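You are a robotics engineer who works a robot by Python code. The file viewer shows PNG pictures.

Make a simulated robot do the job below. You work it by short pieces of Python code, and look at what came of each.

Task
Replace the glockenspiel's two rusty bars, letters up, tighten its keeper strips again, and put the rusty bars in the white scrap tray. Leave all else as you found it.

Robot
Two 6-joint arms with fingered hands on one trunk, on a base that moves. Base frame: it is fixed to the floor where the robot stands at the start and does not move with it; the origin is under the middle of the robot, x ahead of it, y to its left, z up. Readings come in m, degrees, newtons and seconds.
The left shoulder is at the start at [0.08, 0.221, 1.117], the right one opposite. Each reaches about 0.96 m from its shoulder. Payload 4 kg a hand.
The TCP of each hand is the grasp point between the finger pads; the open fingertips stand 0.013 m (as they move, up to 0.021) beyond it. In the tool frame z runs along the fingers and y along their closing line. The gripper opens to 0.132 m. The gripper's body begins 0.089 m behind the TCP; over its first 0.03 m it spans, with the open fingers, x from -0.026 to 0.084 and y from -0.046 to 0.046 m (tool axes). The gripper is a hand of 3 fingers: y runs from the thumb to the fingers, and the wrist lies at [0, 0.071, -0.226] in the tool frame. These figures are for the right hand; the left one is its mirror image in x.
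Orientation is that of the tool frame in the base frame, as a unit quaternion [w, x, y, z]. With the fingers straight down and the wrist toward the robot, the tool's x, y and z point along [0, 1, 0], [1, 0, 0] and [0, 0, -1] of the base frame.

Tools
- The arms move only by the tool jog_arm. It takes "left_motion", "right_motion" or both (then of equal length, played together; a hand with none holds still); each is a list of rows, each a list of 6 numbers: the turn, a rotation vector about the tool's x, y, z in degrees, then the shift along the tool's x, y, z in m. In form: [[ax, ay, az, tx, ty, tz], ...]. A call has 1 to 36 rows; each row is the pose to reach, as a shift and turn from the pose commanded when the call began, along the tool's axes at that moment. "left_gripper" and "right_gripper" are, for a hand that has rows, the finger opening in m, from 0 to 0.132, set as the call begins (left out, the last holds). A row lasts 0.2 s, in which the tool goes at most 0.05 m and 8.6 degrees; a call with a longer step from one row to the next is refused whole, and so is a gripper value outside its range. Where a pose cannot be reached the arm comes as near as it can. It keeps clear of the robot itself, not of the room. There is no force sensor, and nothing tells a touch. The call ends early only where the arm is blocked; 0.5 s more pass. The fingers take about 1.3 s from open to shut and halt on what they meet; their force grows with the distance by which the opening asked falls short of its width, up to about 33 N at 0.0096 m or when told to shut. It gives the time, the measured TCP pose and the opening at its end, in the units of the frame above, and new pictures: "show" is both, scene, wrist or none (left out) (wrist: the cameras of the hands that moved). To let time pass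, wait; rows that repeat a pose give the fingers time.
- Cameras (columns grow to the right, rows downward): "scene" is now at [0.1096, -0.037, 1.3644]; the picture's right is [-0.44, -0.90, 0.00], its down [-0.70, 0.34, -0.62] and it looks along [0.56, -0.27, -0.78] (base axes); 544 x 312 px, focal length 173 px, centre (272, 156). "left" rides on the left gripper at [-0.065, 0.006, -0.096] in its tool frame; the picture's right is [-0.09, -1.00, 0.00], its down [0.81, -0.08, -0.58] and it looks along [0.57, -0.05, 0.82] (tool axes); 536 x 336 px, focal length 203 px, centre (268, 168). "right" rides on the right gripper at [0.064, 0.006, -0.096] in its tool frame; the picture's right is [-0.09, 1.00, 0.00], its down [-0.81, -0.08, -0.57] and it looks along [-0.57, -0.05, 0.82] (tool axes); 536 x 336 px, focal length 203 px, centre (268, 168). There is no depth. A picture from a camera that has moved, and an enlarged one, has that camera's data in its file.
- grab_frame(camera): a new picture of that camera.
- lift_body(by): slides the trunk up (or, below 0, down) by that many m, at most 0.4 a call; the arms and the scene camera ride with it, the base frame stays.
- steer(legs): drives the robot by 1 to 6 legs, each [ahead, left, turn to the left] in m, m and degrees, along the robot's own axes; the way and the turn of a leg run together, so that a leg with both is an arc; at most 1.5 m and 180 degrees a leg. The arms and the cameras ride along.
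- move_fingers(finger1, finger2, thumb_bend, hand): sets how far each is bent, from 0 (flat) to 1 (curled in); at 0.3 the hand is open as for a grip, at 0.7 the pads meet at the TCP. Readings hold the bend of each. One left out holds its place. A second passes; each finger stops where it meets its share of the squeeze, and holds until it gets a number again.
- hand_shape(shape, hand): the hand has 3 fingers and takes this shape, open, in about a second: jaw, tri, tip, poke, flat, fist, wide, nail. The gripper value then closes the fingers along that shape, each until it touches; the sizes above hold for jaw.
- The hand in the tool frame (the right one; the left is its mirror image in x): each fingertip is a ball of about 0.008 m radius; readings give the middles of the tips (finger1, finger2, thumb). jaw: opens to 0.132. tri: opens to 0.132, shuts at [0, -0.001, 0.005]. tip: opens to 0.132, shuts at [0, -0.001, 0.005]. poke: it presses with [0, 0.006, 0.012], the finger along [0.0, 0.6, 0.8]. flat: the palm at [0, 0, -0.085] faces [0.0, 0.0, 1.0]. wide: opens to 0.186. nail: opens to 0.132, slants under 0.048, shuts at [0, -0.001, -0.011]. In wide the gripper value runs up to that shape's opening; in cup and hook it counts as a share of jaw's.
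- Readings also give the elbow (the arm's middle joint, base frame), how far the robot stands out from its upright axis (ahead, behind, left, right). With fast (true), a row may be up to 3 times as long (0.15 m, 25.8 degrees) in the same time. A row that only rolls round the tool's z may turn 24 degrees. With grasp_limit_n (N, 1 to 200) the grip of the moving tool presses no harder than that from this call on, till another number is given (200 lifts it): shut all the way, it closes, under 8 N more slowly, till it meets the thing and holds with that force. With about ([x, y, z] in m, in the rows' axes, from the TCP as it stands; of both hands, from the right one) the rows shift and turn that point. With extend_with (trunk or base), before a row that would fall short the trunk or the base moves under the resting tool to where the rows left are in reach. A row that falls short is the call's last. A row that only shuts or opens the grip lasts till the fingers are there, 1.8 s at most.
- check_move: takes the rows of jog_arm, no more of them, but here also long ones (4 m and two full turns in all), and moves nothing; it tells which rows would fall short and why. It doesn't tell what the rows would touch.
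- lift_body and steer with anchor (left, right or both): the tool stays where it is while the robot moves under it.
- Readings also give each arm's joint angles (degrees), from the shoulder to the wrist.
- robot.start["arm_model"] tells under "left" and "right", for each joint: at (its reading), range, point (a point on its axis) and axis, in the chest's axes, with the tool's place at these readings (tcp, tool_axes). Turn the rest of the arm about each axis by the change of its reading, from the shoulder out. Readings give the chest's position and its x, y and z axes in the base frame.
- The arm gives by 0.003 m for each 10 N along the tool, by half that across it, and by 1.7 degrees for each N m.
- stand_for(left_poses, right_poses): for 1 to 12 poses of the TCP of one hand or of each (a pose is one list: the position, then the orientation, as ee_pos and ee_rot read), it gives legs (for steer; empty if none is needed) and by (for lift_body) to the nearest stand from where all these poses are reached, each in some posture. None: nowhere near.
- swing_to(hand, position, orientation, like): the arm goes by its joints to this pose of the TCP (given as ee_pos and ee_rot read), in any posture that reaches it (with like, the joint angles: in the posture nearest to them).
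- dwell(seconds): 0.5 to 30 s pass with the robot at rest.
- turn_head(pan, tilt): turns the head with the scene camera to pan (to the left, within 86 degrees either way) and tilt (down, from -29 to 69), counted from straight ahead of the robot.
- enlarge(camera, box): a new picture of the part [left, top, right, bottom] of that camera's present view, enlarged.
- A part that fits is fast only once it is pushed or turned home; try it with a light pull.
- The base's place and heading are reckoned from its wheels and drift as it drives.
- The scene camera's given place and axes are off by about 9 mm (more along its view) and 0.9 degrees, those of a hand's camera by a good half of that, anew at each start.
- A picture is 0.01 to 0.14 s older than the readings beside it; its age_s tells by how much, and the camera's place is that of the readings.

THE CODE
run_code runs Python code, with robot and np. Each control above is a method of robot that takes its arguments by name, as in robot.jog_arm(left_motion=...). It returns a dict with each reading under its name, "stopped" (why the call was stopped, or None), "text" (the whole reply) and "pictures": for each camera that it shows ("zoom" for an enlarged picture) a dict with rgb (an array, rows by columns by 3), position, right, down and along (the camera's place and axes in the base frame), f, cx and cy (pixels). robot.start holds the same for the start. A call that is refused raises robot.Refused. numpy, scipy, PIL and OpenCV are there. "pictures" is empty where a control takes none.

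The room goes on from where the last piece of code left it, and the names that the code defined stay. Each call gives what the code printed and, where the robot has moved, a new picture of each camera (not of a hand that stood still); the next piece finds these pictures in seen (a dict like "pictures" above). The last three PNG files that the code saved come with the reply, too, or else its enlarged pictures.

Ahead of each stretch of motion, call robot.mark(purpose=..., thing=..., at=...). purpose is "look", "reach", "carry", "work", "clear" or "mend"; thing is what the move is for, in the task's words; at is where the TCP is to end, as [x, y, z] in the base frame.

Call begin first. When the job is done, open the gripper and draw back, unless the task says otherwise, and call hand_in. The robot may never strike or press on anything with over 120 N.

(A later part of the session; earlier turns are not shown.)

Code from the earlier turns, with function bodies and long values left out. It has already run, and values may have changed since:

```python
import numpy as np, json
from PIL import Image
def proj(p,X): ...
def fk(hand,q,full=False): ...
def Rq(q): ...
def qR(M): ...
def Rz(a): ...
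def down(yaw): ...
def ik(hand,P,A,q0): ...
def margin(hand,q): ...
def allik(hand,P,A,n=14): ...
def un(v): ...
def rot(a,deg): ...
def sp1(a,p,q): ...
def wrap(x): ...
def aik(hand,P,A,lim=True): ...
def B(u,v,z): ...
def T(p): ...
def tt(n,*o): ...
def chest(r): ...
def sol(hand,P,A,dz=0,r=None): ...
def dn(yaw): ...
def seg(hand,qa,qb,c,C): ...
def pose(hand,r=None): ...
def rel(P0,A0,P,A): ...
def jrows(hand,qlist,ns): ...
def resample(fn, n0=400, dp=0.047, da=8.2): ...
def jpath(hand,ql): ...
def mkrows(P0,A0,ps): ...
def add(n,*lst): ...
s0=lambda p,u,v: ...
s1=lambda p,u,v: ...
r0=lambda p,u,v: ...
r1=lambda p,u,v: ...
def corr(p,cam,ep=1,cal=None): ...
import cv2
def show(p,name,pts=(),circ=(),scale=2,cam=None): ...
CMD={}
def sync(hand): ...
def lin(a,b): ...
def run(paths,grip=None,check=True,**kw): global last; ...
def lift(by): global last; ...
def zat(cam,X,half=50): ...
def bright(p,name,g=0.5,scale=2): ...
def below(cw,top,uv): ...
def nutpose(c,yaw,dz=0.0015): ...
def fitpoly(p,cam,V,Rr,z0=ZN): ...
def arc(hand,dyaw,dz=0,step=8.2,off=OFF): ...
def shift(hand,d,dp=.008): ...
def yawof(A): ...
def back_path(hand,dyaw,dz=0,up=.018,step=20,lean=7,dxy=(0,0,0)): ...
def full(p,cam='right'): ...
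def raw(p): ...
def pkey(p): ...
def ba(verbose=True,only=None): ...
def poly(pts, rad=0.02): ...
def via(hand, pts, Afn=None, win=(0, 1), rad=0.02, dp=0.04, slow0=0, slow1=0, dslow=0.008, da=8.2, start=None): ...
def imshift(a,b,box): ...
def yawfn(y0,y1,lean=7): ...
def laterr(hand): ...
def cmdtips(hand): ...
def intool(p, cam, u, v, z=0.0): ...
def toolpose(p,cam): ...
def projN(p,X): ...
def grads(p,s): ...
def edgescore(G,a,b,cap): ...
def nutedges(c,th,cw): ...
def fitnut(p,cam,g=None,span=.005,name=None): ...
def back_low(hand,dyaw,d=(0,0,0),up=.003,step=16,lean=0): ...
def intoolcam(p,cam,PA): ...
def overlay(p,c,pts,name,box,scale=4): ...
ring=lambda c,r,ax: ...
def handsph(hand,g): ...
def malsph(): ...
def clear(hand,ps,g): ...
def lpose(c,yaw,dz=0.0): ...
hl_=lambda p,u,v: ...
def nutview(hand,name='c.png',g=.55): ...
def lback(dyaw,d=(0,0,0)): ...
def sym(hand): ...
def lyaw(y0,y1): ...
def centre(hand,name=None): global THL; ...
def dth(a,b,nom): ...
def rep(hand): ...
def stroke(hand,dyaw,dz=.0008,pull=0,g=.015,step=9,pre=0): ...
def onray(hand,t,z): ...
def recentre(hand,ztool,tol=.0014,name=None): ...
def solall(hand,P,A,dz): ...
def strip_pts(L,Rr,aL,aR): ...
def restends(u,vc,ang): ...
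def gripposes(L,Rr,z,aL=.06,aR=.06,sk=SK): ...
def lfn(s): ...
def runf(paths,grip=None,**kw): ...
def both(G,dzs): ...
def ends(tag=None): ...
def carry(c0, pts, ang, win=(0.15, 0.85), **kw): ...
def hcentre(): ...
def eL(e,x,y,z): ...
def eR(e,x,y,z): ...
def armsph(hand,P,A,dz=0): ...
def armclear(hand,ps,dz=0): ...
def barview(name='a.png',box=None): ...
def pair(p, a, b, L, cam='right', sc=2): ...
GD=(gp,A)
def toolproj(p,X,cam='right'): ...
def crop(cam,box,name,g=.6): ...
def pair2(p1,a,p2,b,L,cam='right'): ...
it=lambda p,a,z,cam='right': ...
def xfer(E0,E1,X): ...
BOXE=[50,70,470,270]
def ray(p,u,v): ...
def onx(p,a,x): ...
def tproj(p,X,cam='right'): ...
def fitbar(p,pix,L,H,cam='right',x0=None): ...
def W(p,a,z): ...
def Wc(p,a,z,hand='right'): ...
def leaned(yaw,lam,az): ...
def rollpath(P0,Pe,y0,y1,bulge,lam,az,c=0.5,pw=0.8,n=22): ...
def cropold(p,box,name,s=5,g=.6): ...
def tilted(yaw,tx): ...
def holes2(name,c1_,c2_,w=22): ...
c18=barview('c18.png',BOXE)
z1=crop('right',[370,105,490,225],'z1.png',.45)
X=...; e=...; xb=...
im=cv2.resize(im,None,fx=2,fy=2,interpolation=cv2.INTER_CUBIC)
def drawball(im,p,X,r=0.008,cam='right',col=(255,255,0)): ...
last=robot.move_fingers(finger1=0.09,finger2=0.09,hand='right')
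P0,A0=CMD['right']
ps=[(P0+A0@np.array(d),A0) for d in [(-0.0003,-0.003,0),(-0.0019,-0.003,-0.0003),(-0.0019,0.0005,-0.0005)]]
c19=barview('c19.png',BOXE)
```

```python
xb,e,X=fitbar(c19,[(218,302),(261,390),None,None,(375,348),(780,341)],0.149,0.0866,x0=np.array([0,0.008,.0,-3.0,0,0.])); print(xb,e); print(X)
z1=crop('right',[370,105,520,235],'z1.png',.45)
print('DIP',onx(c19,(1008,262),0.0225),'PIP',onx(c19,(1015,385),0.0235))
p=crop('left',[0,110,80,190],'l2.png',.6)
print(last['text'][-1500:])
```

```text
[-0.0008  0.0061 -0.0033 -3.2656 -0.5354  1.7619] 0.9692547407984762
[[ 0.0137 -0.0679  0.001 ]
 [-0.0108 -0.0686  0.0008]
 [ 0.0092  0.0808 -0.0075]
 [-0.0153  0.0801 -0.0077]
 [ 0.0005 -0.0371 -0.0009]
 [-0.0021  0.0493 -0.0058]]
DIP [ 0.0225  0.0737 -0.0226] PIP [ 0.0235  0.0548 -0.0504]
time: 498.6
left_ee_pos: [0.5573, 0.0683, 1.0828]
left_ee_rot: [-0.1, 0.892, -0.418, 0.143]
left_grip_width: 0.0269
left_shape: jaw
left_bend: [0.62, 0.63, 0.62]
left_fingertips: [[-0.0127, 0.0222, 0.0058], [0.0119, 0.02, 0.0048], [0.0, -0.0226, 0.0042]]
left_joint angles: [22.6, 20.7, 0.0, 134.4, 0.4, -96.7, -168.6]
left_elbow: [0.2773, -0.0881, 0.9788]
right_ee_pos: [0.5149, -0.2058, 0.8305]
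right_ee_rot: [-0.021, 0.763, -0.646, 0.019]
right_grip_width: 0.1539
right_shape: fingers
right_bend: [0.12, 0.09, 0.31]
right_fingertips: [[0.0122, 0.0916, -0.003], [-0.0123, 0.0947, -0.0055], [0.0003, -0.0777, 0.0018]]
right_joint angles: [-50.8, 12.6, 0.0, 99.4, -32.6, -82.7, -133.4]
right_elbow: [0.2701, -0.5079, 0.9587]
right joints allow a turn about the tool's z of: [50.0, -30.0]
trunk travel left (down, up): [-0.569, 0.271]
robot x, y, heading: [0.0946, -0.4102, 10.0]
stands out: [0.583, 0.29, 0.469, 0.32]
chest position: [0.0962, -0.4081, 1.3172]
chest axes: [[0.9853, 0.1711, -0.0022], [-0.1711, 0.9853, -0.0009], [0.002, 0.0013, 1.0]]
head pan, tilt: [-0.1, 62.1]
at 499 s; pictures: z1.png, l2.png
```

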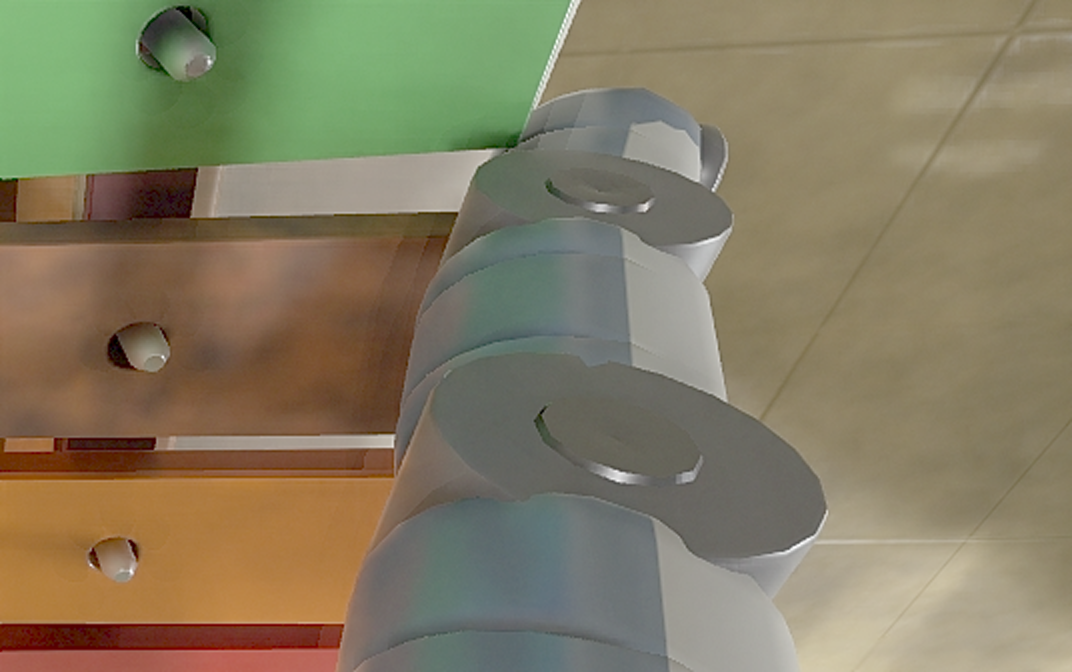

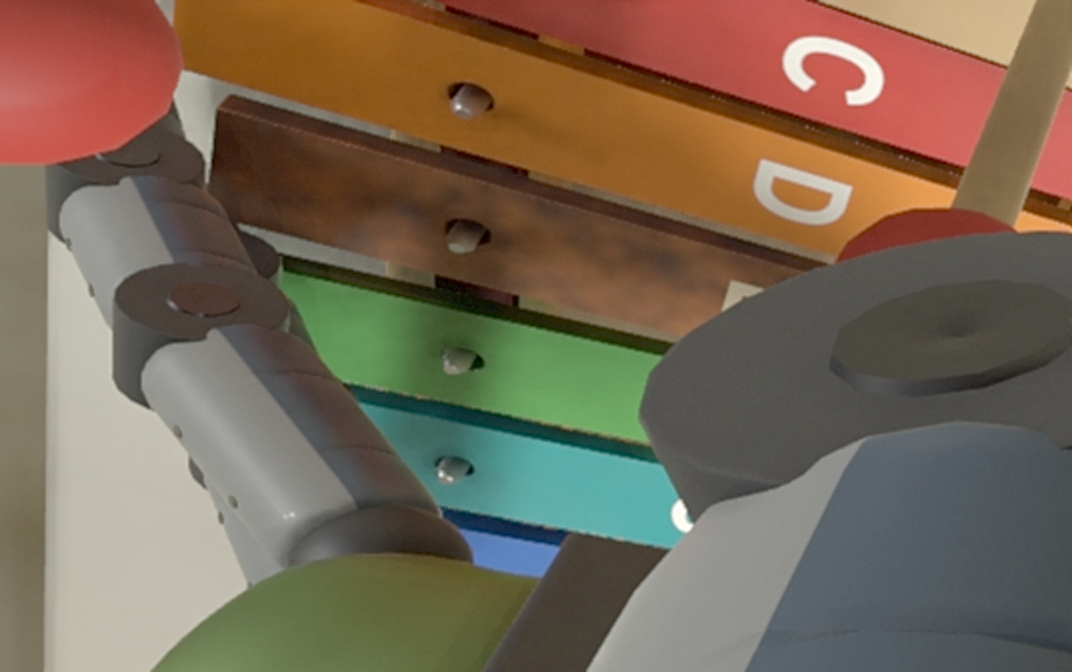

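```python
last=robot.hand_shape(shape='wide',hand='right')
print(last['right_bend'],last['right_fingertips'],last['right_grip_width'])
c20=barview('c20.png',BOXE)
h3=holes2('h3.png',(199,177),(359,169))
```

```text
[0.06, 0.02, 0.02] [[0.0119, 0.0973, -0.0072], [-0.0119, 0.1022, -0.0116], [-0.0005, -0.1033, -0.0142]] 0.1859
at 500 s; pictures: scene, right, c20.png, h3.png
```

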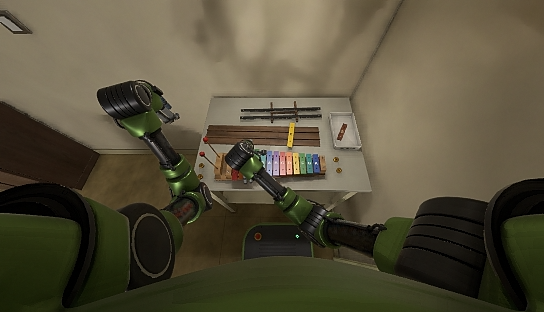

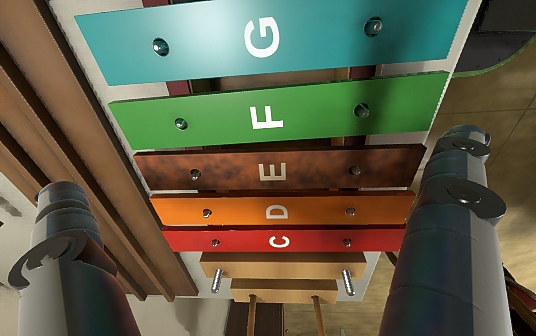

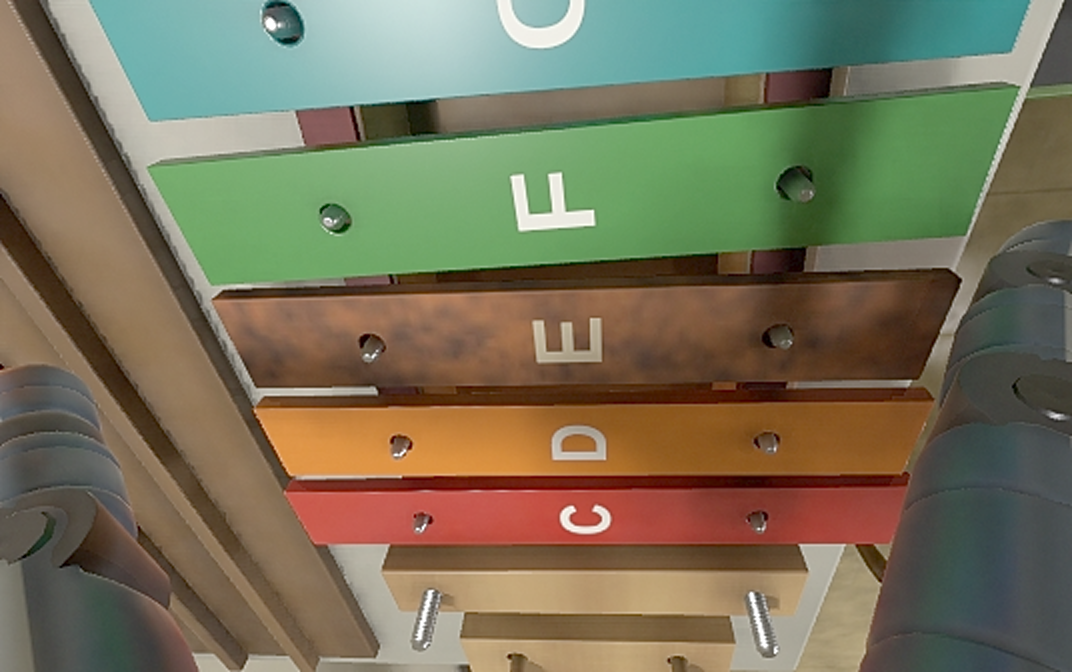

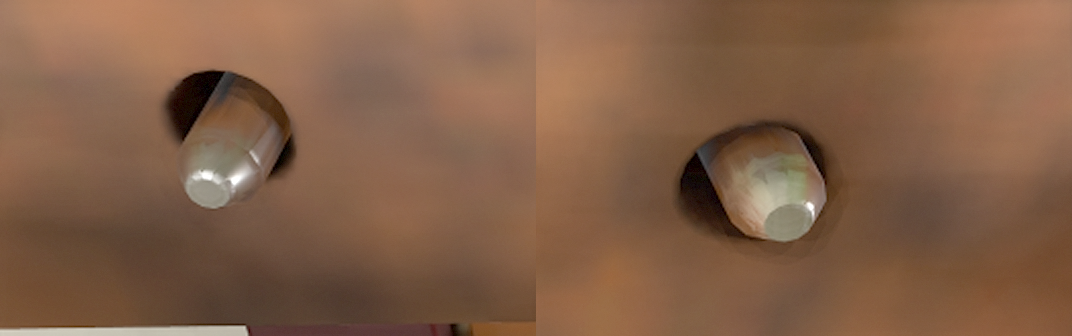

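```python
last=robot.dwell(seconds=0.6)
print(last['right_bend'],last['right_fingertips'],last['right_grip_width'],last['right_shape'])
p=robot.grab_frame(camera='right')['pictures']['right']; bright(p,'r.png',.6); r21=p
p=crop('left',[0,100,90,220],'l2.png',.6)
```

```text
[0.04, 0.02, 0.03] [[0.0119, 0.0978, -0.008], [-0.0119, 0.1022, -0.0116], [-0.0005, -0.1033, -0.0142]] 0.1859 wide
at 500 s; pictures: scene, r.png, l2.png
```

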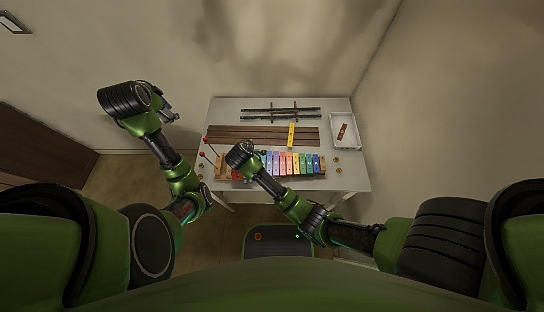

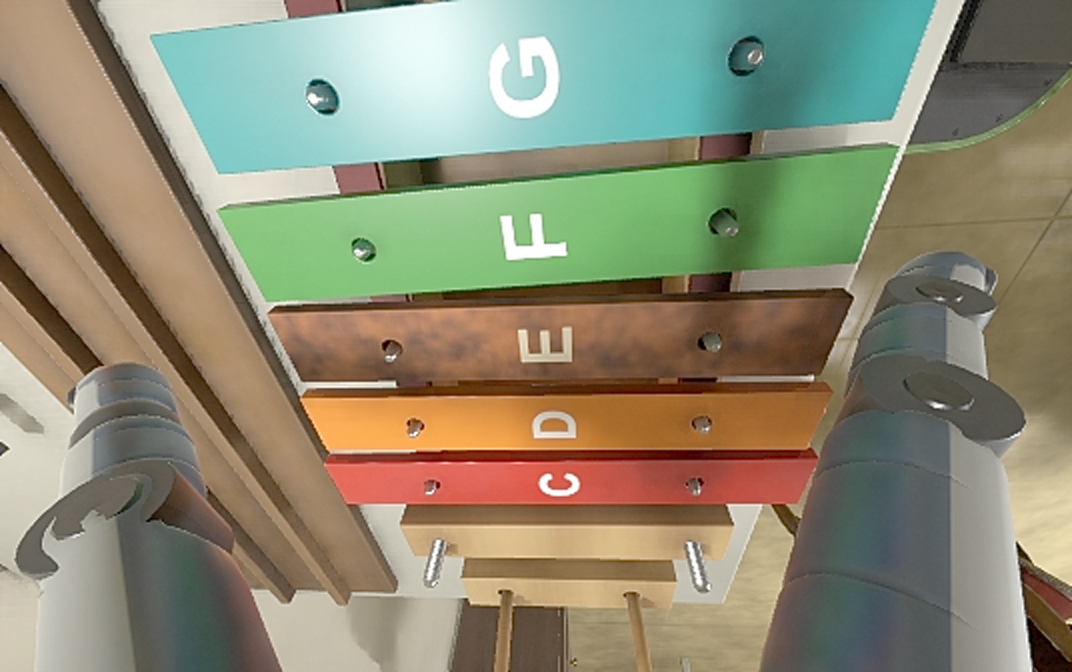

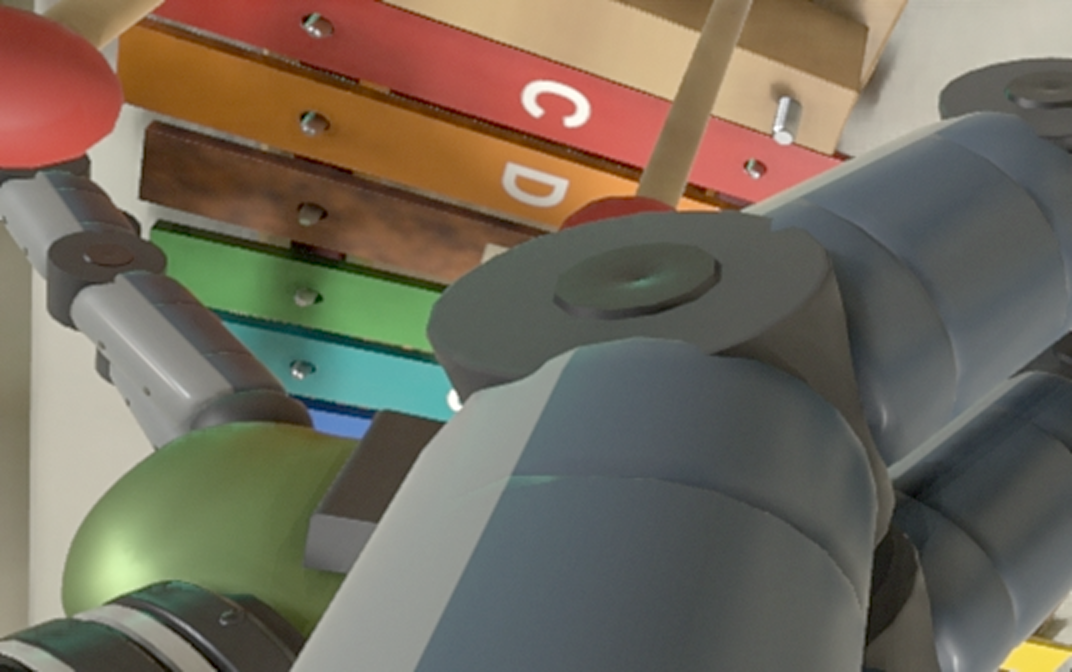

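```python
P0,A0=CMD['right']; t0=T(P0)
robot.mark(purpose='mend',thing='rusty E bar',at=B(0.515,-0.2945,0.835).round(4).tolist())
run({'right':[(B(t0[0],t0[1],0.842),tilted(179,2)),(B(t0[0]+0.008,t0[1],0.868),tilted(179,-3))]},grasp_limit_n=200)
last=robot.hand_shape(shape='nail',hand='right')
print(last['right_bend'],last['right_fingertips'],last['right_grip_width'],last['right_shape'])
AH=tilted(178.8,-25)
print(AH@np.array([0,-0.03,0.0]),AH@np.array([0,0.03,0.0]),AH[:,2])
Pe=B(0.528,-0.294,0.866)
print(sol('right',Pe,AH,0),sol('right',B(0.51,-0.294,0.83),AH,0))
```

```text
r [ 0.4805 -0.2912  0.8672] yaw 179 err [ 1.3  2.  -0.8] g 0.1859 
[0.31, 0.29, 0.29] [[0.0121, 0.0721, 0.0075], [-0.0117, 0.0755, 0.0055], [0.0003, -0.0764, 0.0044]] 0.132 nail
[ 0.0269  0.0042 -0.0127] [-0.0269 -0.0042  0.0127] [-0.4176 -0.0647 -0.9063]
[array([ -37.0069,   33.3227,    0.    ,   75.6839,   -9.1348,  -96.9987, -144.0073])] [array([ -38.1203,   29.7905,    0.    ,   75.5044,   -9.3116,  -93.5055, -142.3551])]
at 502 s; pictures: scene, right
```

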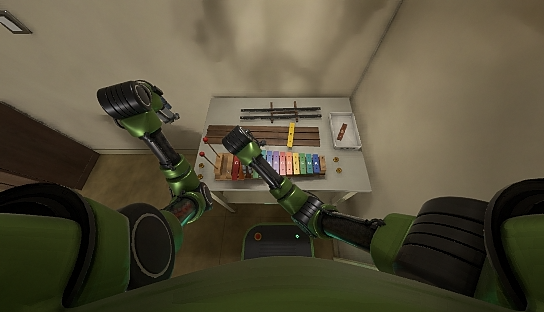

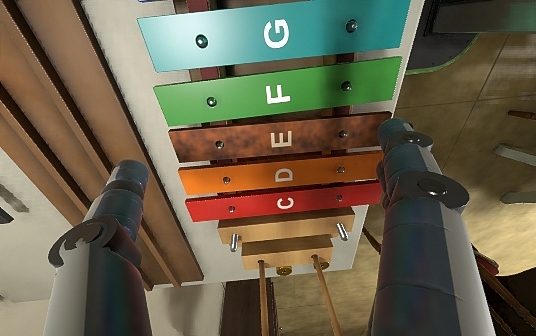

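```python
P0,A0=CMD['right']
ps=resample(lambda s:(P0+(Pe-P0)*s+np.array([0,0,0.006*np.sin(np.pi*s)]),tilted(179-0.2*s,-3-22*s**1.3)),dp=0.012,da=5)
print(len(ps),clear('right',ps,0.1).min(),armclear('right',ps,0).min())
run({'right':ps},{'right':0.036})
print(last['right_bend'],last['right_fingertips'],last['right_grip_width'],last['right_shape'])
c21=barview('c21.png',[130,70,440,265])
```

```text
5 0.09713611884255084 0.11339743784519137
r [ 0.527  -0.2931  0.8667] yaw 179 err [-1.   0.9  0.7] g 0.0378 
[0.62, 0.62, 0.48] [[0.0119, 0.0267, -0.0113], [-0.0128, 0.0282, -0.0109], [0.0001, -0.0287, -0.0112]] 0.0378 nail
at 504 s; pictures: scene, right, c21.png
```

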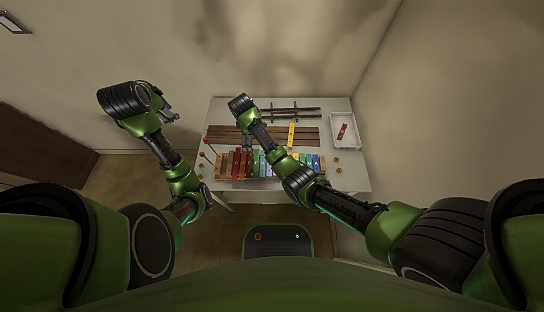

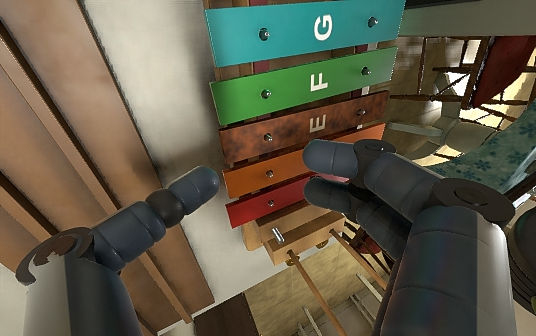

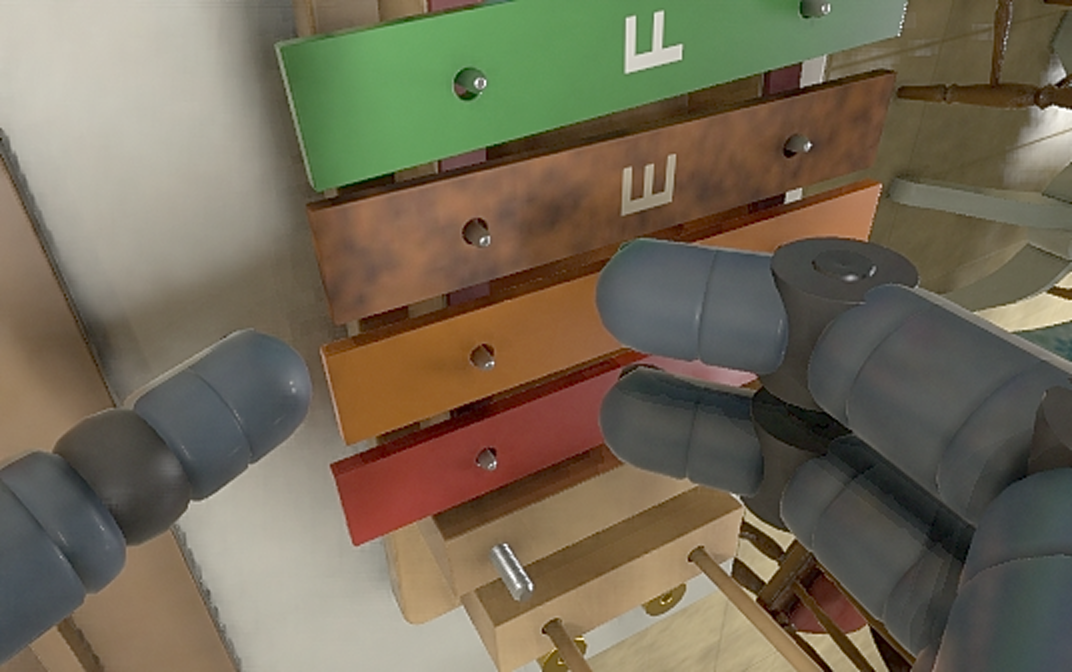

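```python
xb,e,X=fitbar(c21,[(307,211),(333,324),(897,76),(879,166),(476,232),(795,145)],0.149,0.0866,x0=np.array([0,0.07,.0,25.0,0,0.])); print(xb,e)
P0,A0=CMD['right']; XW=np.array([T(P0+A0@x) for x in X]); print(XW)
print('known z',[Wc(c21,a,0.8335) for a in [(307,211),(333,324),(476,232),(795,145)]],[Wc(c21,a,0.8367) for a in [(485,240),(804,147)]])
print('thumb tip',onx(c21,(252,388),0),'DIP',onx(c21,(120,472),0),'f1',onx(c21,(658,298),0.012),'f1 DIP',onx(c21,(842,265),0.0225))
print('thumb world',T(P0+A0@np.array([0,-0.0287,-0.0112])))
```

```text
[ 0.0011  0.0413  0.0546 25.2453 -2.3893  0.9551] 3.8184328998153774
[[ 0.5413 -0.3095  0.8338]
 [ 0.5425 -0.285   0.8347]
 [ 0.3925 -0.3026  0.8333]
 [ 0.3936 -0.2781  0.8342]
 [ 0.5107 -0.2958  0.8342]
 [ 0.4242 -0.2918  0.8338]]
known z [array([ 0.5417, -0.3091,  0.8335]), array([ 0.5425, -0.2849,  0.8335]), array([ 0.5097, -0.295 ,  0.8335]), array([ 0.4241, -0.292 ,  0.8335])] [array([ 0.5092, -0.2944,  0.8367]), array([ 0.4246, -0.2925,  0.8367])]
thumb tip [ 0.     -0.032  -0.0083] DIP [ 0.     -0.0457 -0.025 ] f1 [ 0.012   0.0291 -0.0102] f1 DIP [ 0.0225  0.0466 -0.0229]
thumb world [ 0.5587 -0.2946  0.864 ]
at 504 s; pictures: none, as the robot has not moved
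```

```python
TH=np.array([0,-0.030,-0.010])
def thp(u,v,z,tx=-31): 
    A=tilted(178.8,tx); return (B(u,v,z)-A@TH,A)
ps=[thp(0.559,-0.2955,0.850,-28),thp(0.558,-0.2962,0.834,-31),thp(0.556,-0.2962,0.8215),thp(0.549,-0.2962,0.8182),thp(0.540,-0.2960,0.818),thp(0.536,-0.296,0.8185),thp(0.536,-0.296,0.823),thp(0.536,-0.296,0.829),thp(0.5355,-0.296,0.8335),thp(0.5353,-0.296,0.835)]
for P,A in ps[2:6]: print(T(P+A@np.array([0,0.028,-0.011])))
run({'right':ps})
print(last['right_bend'],last['right_fingertips'],last['right_grip_width'],last['right_shape'])
c22=barview('c22.png',[130,70,440,265])
```

```text
[[ 0.6369 -0.2249  0.9873]
 [ 0.446  -0.1574  0.6913]
 [ 0.5498 -0.1941  0.8522]]
[[ 0.6289 -0.2263  0.9834]
 [ 0.4404 -0.1584  0.6886]
 [ 0.5429 -0.1953  0.8489]]
[[ 0.6186 -0.2279  0.9832]
 [ 0.4332 -0.1595  0.6885]
 [ 0.534  -0.1967  0.8487]]
[[ 0.6141 -0.2287  0.9838]
 [ 0.43   -0.1601  0.6889]
 [ 0.5301 -0.1974  0.8492]]
Traceback (most recent call last):
  File "code184", line 6, in <module>
    run({'right':ps})
    ~~~^^^^^^^^^^^^^^
  File "code29", line 15, in run
    ps=list(ps)+[ps[-1]]*(n-len(ps)); args[h+'_motion']=mkrows(*CMD[h],ps)
                                                        ~~~~~~^^^^^^^^^^^^
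  File "code20", line 8, in mkrows
    prev=v; rows.append([float(x) for x in np.r_[v,w[3:]]])
                         ~~~~~^^^
TypeError: only length-1 arrays can be converted to Python scalars
at 504 s; pictures: none, as the robot has not moved
```

```python
THB=TH.copy()
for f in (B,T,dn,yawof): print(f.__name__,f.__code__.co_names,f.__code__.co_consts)
for val in (10.0,np.radians(10.0)):
    TH=val; print(val,T(GD[0]),yawof(GD[1]),B(0.4621,-0.4794,0.8347),GD[0])
import types
used=set()
def names(c):
    s=set(c.co_names)
    for k in c.co_consts:
        if isinstance(k,types.CodeType): s|=names(k)
    return s
FN={k:v for k,v in globals().items() if isinstance(v,types.FunctionType) and v.__code__.co_filename.startswith('code')}
gv={}
for k,v in FN.items():
    for n in names(v.__code__):
        if n in globals() and not isinstance(globals()[n],(types.FunctionType,types.ModuleType,type)): gv.setdefault(n,[]).append(k)
print(gv); print(sorted(FN))
```

```text
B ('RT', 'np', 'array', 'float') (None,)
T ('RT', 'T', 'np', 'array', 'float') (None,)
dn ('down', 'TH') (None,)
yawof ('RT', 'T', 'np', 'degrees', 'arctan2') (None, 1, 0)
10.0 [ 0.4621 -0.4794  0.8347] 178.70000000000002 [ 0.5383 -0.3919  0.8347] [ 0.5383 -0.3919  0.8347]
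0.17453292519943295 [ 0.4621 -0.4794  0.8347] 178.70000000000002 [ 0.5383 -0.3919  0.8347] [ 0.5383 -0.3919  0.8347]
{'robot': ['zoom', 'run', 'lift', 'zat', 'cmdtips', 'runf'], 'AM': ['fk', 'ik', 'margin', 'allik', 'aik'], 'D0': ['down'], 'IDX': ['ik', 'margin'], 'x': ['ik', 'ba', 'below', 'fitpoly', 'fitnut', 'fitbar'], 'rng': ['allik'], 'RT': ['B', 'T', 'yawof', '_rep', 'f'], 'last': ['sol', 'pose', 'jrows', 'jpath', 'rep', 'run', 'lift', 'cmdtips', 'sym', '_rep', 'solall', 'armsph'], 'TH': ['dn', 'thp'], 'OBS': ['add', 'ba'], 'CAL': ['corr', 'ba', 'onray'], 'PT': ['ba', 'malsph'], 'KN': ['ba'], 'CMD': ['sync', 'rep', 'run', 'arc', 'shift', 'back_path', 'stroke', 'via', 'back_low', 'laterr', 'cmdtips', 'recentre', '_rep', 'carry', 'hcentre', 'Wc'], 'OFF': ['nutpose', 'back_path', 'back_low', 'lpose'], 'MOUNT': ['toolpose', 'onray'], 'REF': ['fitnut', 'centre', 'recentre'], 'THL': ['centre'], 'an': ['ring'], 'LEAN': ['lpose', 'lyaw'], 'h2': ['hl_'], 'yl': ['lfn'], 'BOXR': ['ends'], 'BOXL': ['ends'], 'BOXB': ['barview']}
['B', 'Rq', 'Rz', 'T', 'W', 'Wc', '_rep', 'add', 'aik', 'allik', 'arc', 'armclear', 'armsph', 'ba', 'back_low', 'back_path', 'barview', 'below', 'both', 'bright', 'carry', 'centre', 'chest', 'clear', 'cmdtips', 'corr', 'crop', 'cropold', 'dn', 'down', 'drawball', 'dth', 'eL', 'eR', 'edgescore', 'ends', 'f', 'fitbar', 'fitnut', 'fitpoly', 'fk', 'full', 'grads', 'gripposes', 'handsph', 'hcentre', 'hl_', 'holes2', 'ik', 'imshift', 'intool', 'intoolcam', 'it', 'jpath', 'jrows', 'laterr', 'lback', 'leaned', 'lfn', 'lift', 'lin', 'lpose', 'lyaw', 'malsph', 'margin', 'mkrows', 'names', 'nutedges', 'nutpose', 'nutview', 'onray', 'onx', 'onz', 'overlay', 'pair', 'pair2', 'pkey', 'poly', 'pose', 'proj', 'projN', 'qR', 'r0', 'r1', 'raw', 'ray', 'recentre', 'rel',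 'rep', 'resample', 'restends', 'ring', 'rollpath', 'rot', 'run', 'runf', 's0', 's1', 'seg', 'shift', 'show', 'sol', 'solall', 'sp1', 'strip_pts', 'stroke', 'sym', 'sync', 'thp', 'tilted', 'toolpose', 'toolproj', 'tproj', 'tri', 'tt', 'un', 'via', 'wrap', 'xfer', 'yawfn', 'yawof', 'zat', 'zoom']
at 504 s; pictures: none, as the robot has not moved
```

```python
TH=10.0
assert np.abs(dn(178.7)-GD[1]).max()<1e-6
def thp(u,v,z,tx=-31): 
    A=tilted(178.8,tx); return (B(u,v,z)-A@THB,A)
ps=[thp(0.559,-0.2955,0.850,-28),thp(0.558,-0.2962,0.834,-31),thp(0.556,-0.2962,0.8215),thp(0.549,-0.2962,0.8182),thp(0.540,-0.2960,0.818),thp(0.536,-0.296,0.8185),thp(0.536,-0.296,0.823),thp(0.536,-0.296,0.829),thp(0.5355,-0.296,0.8335),thp(0.5353,-0.296,0.835)]
fz=[T(P+A@np.array([0,0.028,-0.011])) for P,A in ps]; print(np.array(fz))
assert min(f_[2] for f_ in fz)>0.846
run({'right':ps})
print(last['right_bend'],last['right_fingertips'],last['right_grip_width'],last['right_shape'])
c22=barview('c22.png',[130,70,440,265])
```

```text
[[ 0.5083 -0.2944  0.8781]
 [ 0.5088 -0.2952  0.8647]
 [ 0.5068 -0.2952  0.8522]
 [ 0.4998 -0.2952  0.8489]
 [ 0.4908 -0.295   0.8487]
 [ 0.4868 -0.295   0.8492]
 [ 0.4868 -0.295   0.8537]
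 [ 0.4868 -0.295   0.8597]
 [ 0.4863 -0.295   0.8642]
 [ 0.4861 -0.295   0.8657]]
r [ 0.5064 -0.2933  0.841 ] yaw 179 err [ 1.9  2.1 -0.9] g 0.0357 
[0.64, 0.63, 0.48] [[0.0124, 0.0254, -0.0103], [-0.0117, 0.0259, -0.0119], [-0.0004, -0.0261, -0.0122]] 0.0357 nail
at 506 s; pictures: scene, right, c22.png
```

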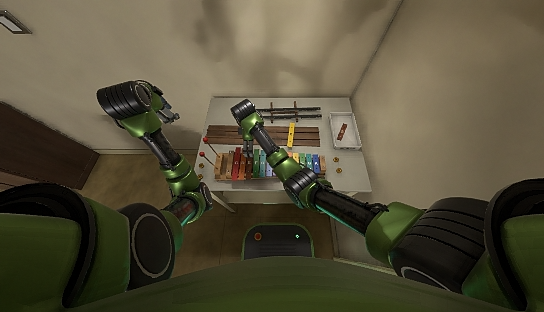

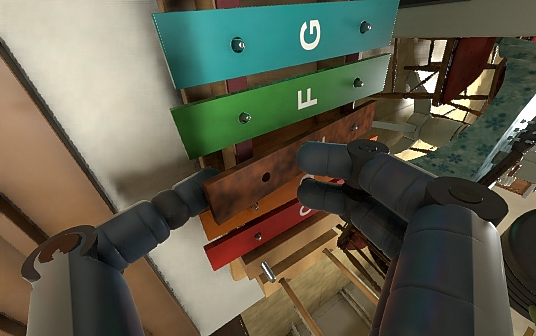

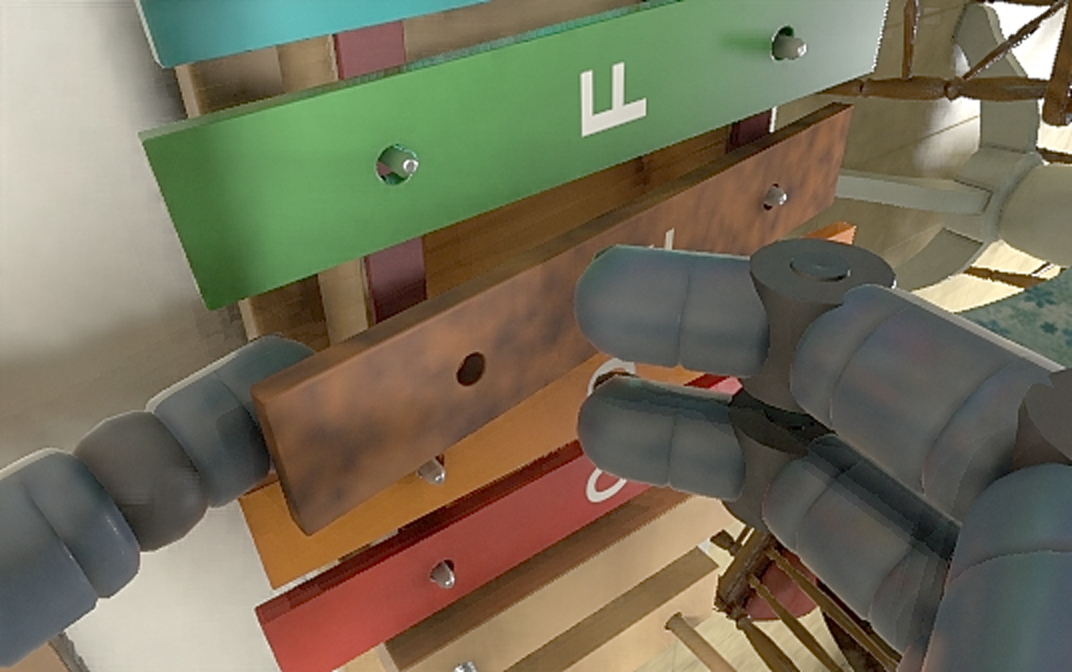

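```python
xb,e,X=fitbar(c22,[(266,406),(305,535),(853,111),(836,199),(471,368),(773,196)],0.149,0.0866,x0=np.array([0,0.04,.03,37.0,0,0.])); print(xb,e)
P0,A0=CMD['right']; XW=np.array([T(P0+A0@x) for x in X]); print(XW)
print('pins F far, F near, E near, D far, C far',[Wc(c22,a,0.8367) for a in [(409,166),(800,48),(782,200),(438,476),(447,580)]])
```

```text
[-0.0014  0.0345  0.0213 40.6004  0.9711  1.1659] 6.0640559636460125
[[ 0.5369 -0.3079  0.854 ]
 [ 0.5378 -0.2834  0.8535]
 [ 0.3901 -0.3029  0.8292]
 [ 0.391  -0.2784  0.8287]
 [ 0.5066 -0.2946  0.8486]
 [ 0.4213 -0.2917  0.8341]]
pins F far, F near, E near, D far, C far [array([ 0.5057, -0.3242,  0.8367]), array([ 0.4231, -0.3232,  0.8367]), array([ 0.4216, -0.2919,  0.8367]), array([ 0.5105, -0.264 ,  0.8367]), array([ 0.5131, -0.234 ,  0.8367])]
at 506 s; pictures: none, as the robot has not moved
```

```python
ps=[thp(0.5353,-0.2995,0.8345),thp(0.5355,-0.3025,0.833),thp(0.536,-0.3028,0.829),thp(0.536,-0.3028,0.8255),thp(0.537,-0.3028,0.8225),thp(0.544,-0.3028,0.8215),thp(0.555,-0.3028,0.826),thp(0.560,-0.3025,0.842)]
run({'right':ps})
c23=barview('c23.png',[130,70,440,265])
```

```text
r [ 0.53   -0.3006  0.8492] yaw 179 err [0.8 1.3 0.3] g 0.0357
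at 508 s; pictures: scene, right, c23.png
```

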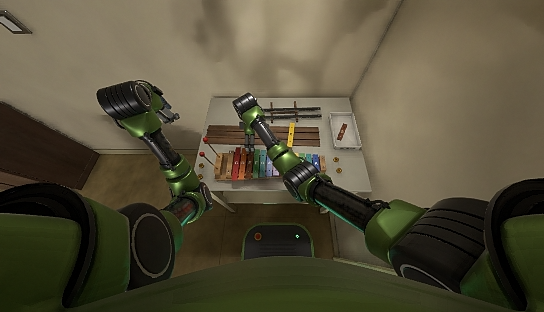

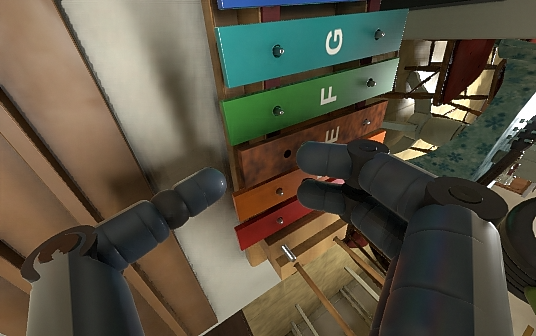

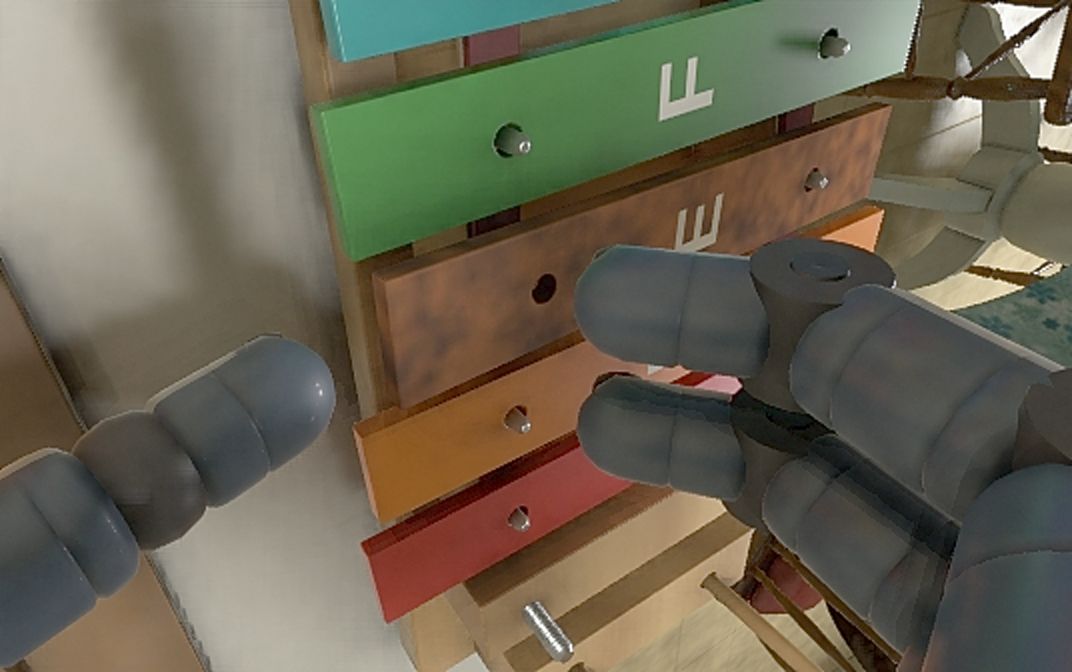

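```python
xb,e,X=fitbar(c23,[(383,281),(402,407),(892,107),(872,197),(543,288),(814,179)],0.149,0.0866,x0=np.array([0,0.06,.03,36.0,0,0.])); print(xb,e)
P0,A0=CMD['right']; XW=np.array([T(P0+A0@x) for x in X]); print(XW)
print('pins F far, F near, E near, D far, C far',[Wc(c23,a,0.8367) for a in [(523,147),(844,46),(823,181),(523,426),(524,524)]])
d=XW[5]-XW[4]; print('heading',np.degrees(np.arctan2(d[1],d[0])),'tilt',np.degrees(np.arcsin(d[2]/0.0866)))
tests={'grip':(B(0.484,-0.297,0.8315),dn(85)),'grip hi':(B(0.484,-0.297,0.856),dn(85)),'grip hi2':(B(0.49,-0.31,0.875),dn(90)),
'slot':(B(0.4656,-0.293,0.8315),dn(88.7)),'slot hi':(B(0.4656,-0.293,0.86),dn(88.7)),
'tray90':(B(0.66,-0.79,0.785),dn(90)),'tray hi':(B(0.66,-0.79,0.86),dn(90)),'mid':(B(0.55,-0.5,0.875),dn(90)),'rack':(B(0.641,-0.496,0.794),dn(81)),'rackhi':(B(0.641,-0.496,0.85),dn(81)),'rack-slot':(B(0.55,-0.39,0.87),dn(86))}
dzs=(0.08,0.1,0.12,0.14,0.16,0.18); print(dzs)
for k,(P,A) in tests.items():
    out=[]
    for dz in dzs:
        s=sol('right',P,A,dz)
        out.append('   --    ' if not len(s) else '%4.0f/%4.0f'%(s[0][3],s[0][5]))
    print('%-10s'%k,' | '.join(out))
```

```text
[-0.0047  0.0496  0.0437 35.9728 -3.3101  2.7485] 2.2590091425970513
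[[ 0.5372 -0.3141  0.8427]
 [ 0.5392 -0.2898  0.8438]
 [ 0.3893 -0.3018  0.83  ]
 [ 0.3913 -0.2774  0.8311]
 [ 0.5072 -0.2994  0.8406]
 [ 0.4213 -0.2922  0.8332]]
pins F far, F near, E near, D far, C far [array([ 0.5064, -0.3251,  0.8367]), array([ 0.4241, -0.3242,  0.8367]), array([ 0.4227, -0.2934,  0.8367]), array([ 0.5115, -0.2648,  0.8367]), array([ 0.5137, -0.2347,  0.8367])]
heading 175.21059804490184 tilt -4.909119735109376
(0.08, 0.1, 0.12, 0.14, 0.16, 0.18)
grip          --     |    --     |   50/-113 |   44/-109 |   36/-104 |   23/ -97
grip hi       --     |    --     |    --     |   51/-114 |   45/-110 |   38/-105
grip hi2      --     |    --     |    --     |    --     |   54/-113 |   49/-109
slot          --     |    --     |   55/-114 |   49/-111 |   43/-106 |   34/-101
slot hi       --     |    --     |    --     |    --     |   52/-112 |   46/-108
tray90       49/ -78 |   42/ -74 |   34/ -70 |   17/ -63 |    --     |    --    
tray hi      65/ -89 |   62/ -86 |   57/ -83 |   53/ -80 |   47/ -77 |   40/ -73
mid           --     |   83/-114 |   80/-112 |   76/-109 |   73/-107 |   69/-104
rack         39/ -99 |   30/ -94 |    --     |    --     |    --     |    --    
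rackhi       54/-109 |   50/-106 |   44/-102 |   38/ -98 |   28/ -93 |    --    
rack-slot     --     |    --     |    --     |   59/-112 |   54/-109 |   49/-105
at 508 s; pictures: none, as the robot has not moved
```

```python
dirb=(XW[4]-XW[5]); dirb/=np.linalg.norm(dirb)
g=XW[5]+dirb*0.061; print(g)
robot.mark(purpose='mend',thing='rusty E bar',at=B(g[0],g[1],0.8315).round(4).tolist())
last=robot.lift_body(by=0.16,anchor='both'); print(last['stopped'],last['chest position'],last['right_joint angles'])
P0,A0=CMD['right']; Pe=B(g[0],g[1],0.852)
def fn(s):
    return (P0+(Pe-P0)*s+np.array([0,0,0.016*np.sin(np.pi*s**0.7)]),tilted(178.8+(85.2-178.8)*s**1.3,-31*max(0,1-s*1.7)))
ps=resample(fn)
low=[min(T(P+A@np.array(t_))[2] for t_ in [(0,-0.027,-0.011),(0.012,0.026,-0.011),(-0.012,0.026,-0.011)])-0.009 for P,A in ps]
print(len(ps),clear('right',ps,0.08).min(),armclear('right',ps,0).min(),np.round(low,3))
run({'right':ps})
print(last['right_bend'],last['right_fingertips'],last['right_grip_width'],last['right_shape'],last['chest position'],last['right_joint angles'])
BOXW=[110,20,430,300]
c24=barview('c24.png',[130,0,410,280])
```

```text
[ 0.4818 -0.2972  0.8384]
None [0.0968, -0.4084, 1.4763] [-35.1, 40.7, 0.0, 32.1, -5.7, -65.5, -141.8]
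13 0.05075998513392117 0.04777710989248704 [0.849 0.855 0.859 0.862 0.864 0.865 0.866 0.864 0.863 0.86  0.858 0.856 0.854]
r [ 0.483  -0.2965  0.8509] yaw 85 err [ 1.1  0.8 -1.1] g 0.0357 
[0.64, 0.63, 0.48] [[0.0124, 0.0254, -0.0103], [-0.0117, 0.0259, -0.0119], [0.0005, -0.0277, -0.0128]] 0.0357 nail [0.0964, -0.4082, 1.4762] [-47.3, 33.2, 0.0, 45.4, -25.4, -110.1, -40.0]
at 514 s; pictures: scene, right, c24.png
```

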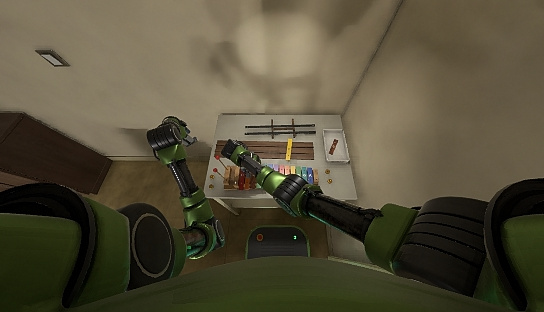

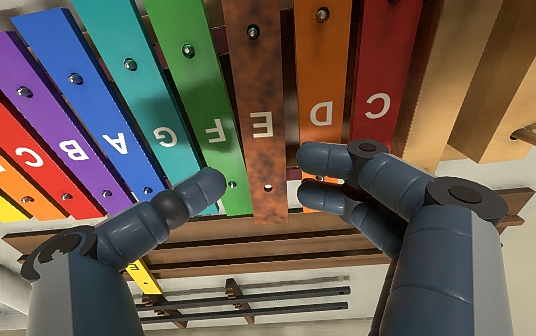

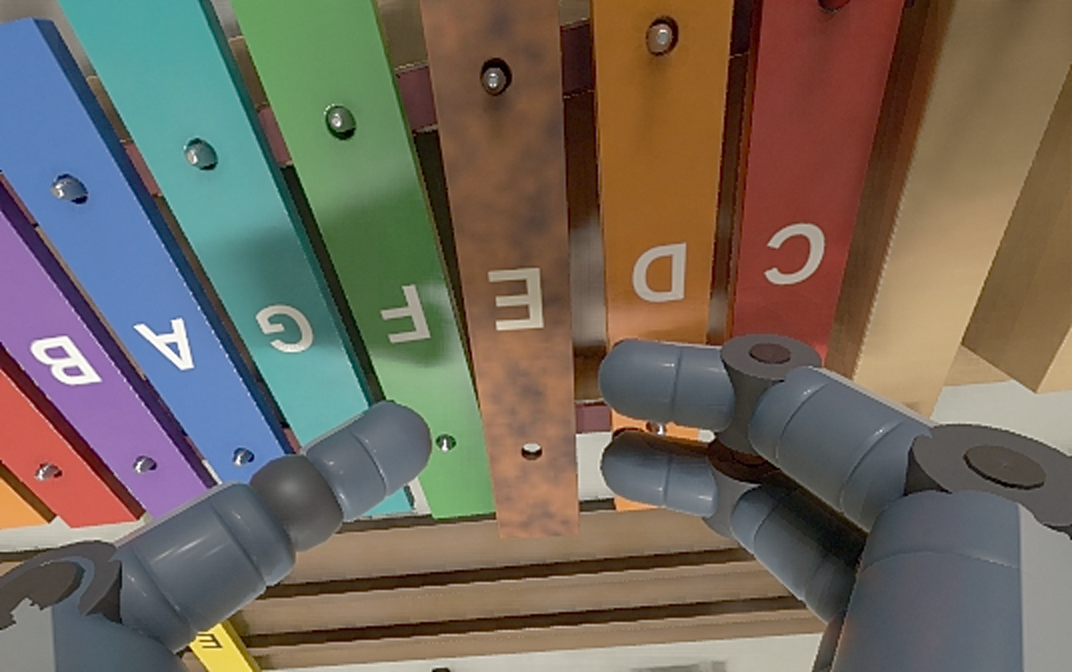

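```python
xb,e,X=fitbar(c24,[(500,537),(578,534),None,None,(531.5,451),(495,75)],0.149,0.0866,x0=np.array([0.018,0,.015,0,0,-90.])); print(xb,e); print(X)
print('F holes',pair2(c24,(340,121),c24,(446,441),0.0830),'D holes',pair2(c24,(661,35),c24,(658,426),0.0902))
print([it(c24,a,0.0185) for a in [(340,121),(446,441),(661,35),(658,426),(495,75)]])
```

```text
[  0.0208   0.0014   0.0145   3.4648  -5.4126 -89.3981] 1.0872936872527816
[[-0.0532 -0.0116  0.0074]
 [-0.0534  0.0129  0.0069]
 [ 0.0951 -0.0101  0.0221]
 [ 0.0949  0.0144  0.0216]
 [-0.0223  0.0009  0.0102]
 [ 0.0639  0.0018  0.0188]]
F holes (array([ 0.0591, -0.0302,  0.0193]), array([-0.0237, -0.0244,  0.0193])) D holes (array([0.0673, 0.0328, 0.0182]), array([-0.0228,  0.0374,  0.0182]))
[array([ 0.0591, -0.0299,  0.0185]), array([-0.0231, -0.0242,  0.0185]), array([0.0673, 0.0328, 0.0185]), array([-0.0231,  0.0374,  0.0185]), array([0.0639, 0.0018, 0.0185])]
at 514 s; pictures: none, as the robot has not moved
```

```python
P0,A0=CMD['right']
P1=P0+A0@np.array([0.0,0.0012,0.0208]); A1=dn(84.7)
ps=[]
for s,sz in [(0.7,0.35),(1,0.7),(1,0.9),(1,1)]:
    P=P0+(P1-P0)*s; P[2]=P0[2]+(P1[2]-P0[2])*sz
    ps.append((P,A1))
run({'right':ps})
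print(last['right_bend'],last['right_fingertips'],last['right_grip_width'],last['right_joint angles'])
BOXN=[130,0,410,280]
c25=barview('c25.png',BOXN)
z1=crop('right',[170,125,370,235],'z1.png')
```

```text
r [ 0.4832 -0.2953  0.8309] yaw 85 err [ 1.2  0.7 -0.3] g 0.0357 
[0.64, 0.63, 0.48] [[0.0124, 0.0254, -0.0103], [-0.0117, 0.0259, -0.0119], [0.0005, -0.0277, -0.0128]] 0.0357 [-47.3, 36.2, 0.0, 36.4, -24.2, -105.0, -36.9]
at 515 s; pictures: scene, right, c25.png, z1.png
```

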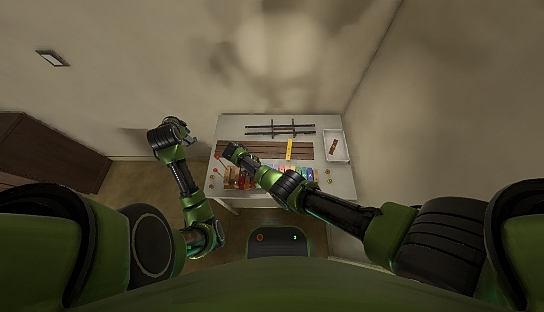

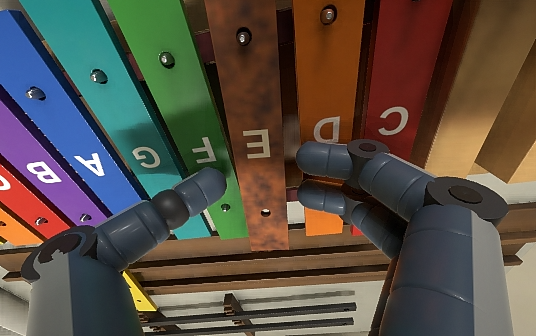

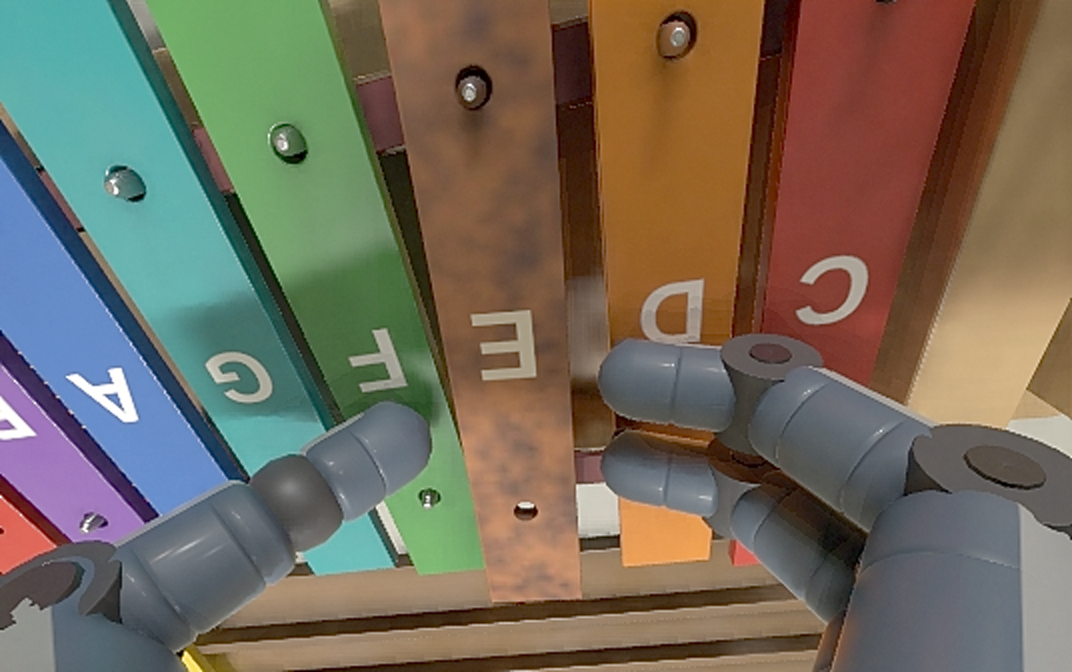

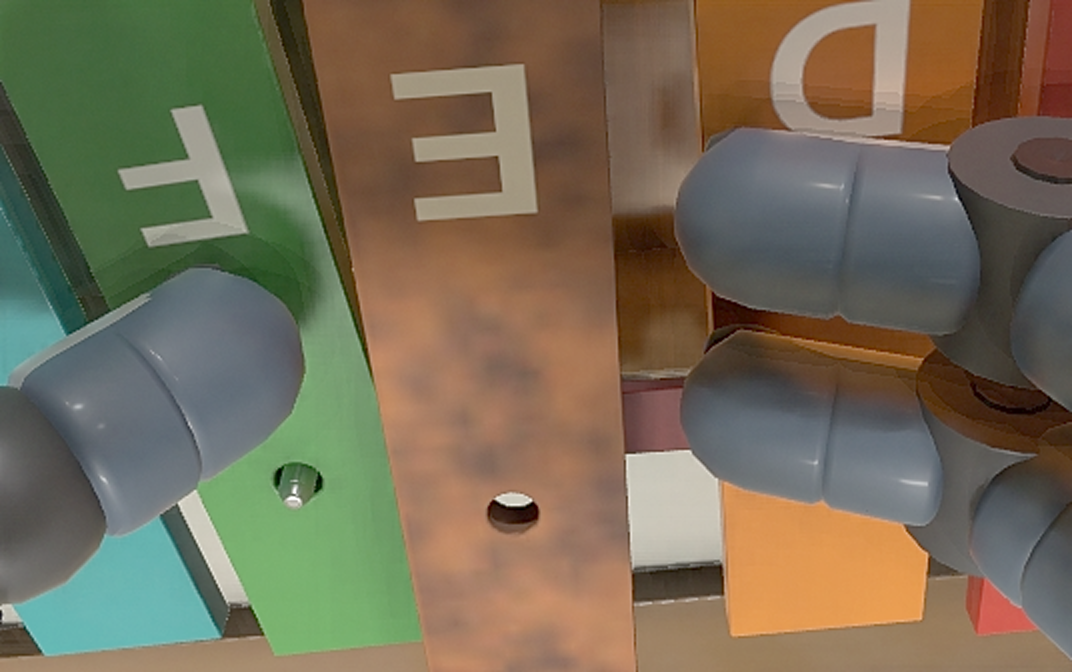

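```python
print('F holes',pair2(c25,(287,143),c25,(429,496),0.0830))
xb,e,X=fitbar(c25,[(492,602),(581,598),None,None,(525.5,511),(474,87)],0.149,0.0866,x0=np.array([0.018,0,-.005,0,0,-90.])); print(xb,e); print(X)
print('thumb',onx(z1,(205,365),0),'f1',onx(z1,(772,220),0.012),'f2',onx(z1,(772,415),-0.012))
```

```text
F holes (array([ 0.0577, -0.0327, -0.0018]), array([-0.025 , -0.0261, -0.0018]))
[  0.0197  -0.0005  -0.006    4.3921  -5.4248 -89.9315] 0.41623319753182386
[[-0.0544 -0.0128 -0.0139]
 [-0.0544  0.0117 -0.0142]
 [ 0.0937 -0.0127  0.0023]
 [ 0.0937  0.0118  0.002 ]
 [-0.0234 -0.0005 -0.0107]
 [ 0.0627 -0.0005 -0.0013]]
thumb [ 0.     -0.0282 -0.0111] f1 [ 0.012   0.0259 -0.0115] f2 [-0.012   0.027  -0.0105]
at 515 s; pictures: none, as the robot has not moved
```

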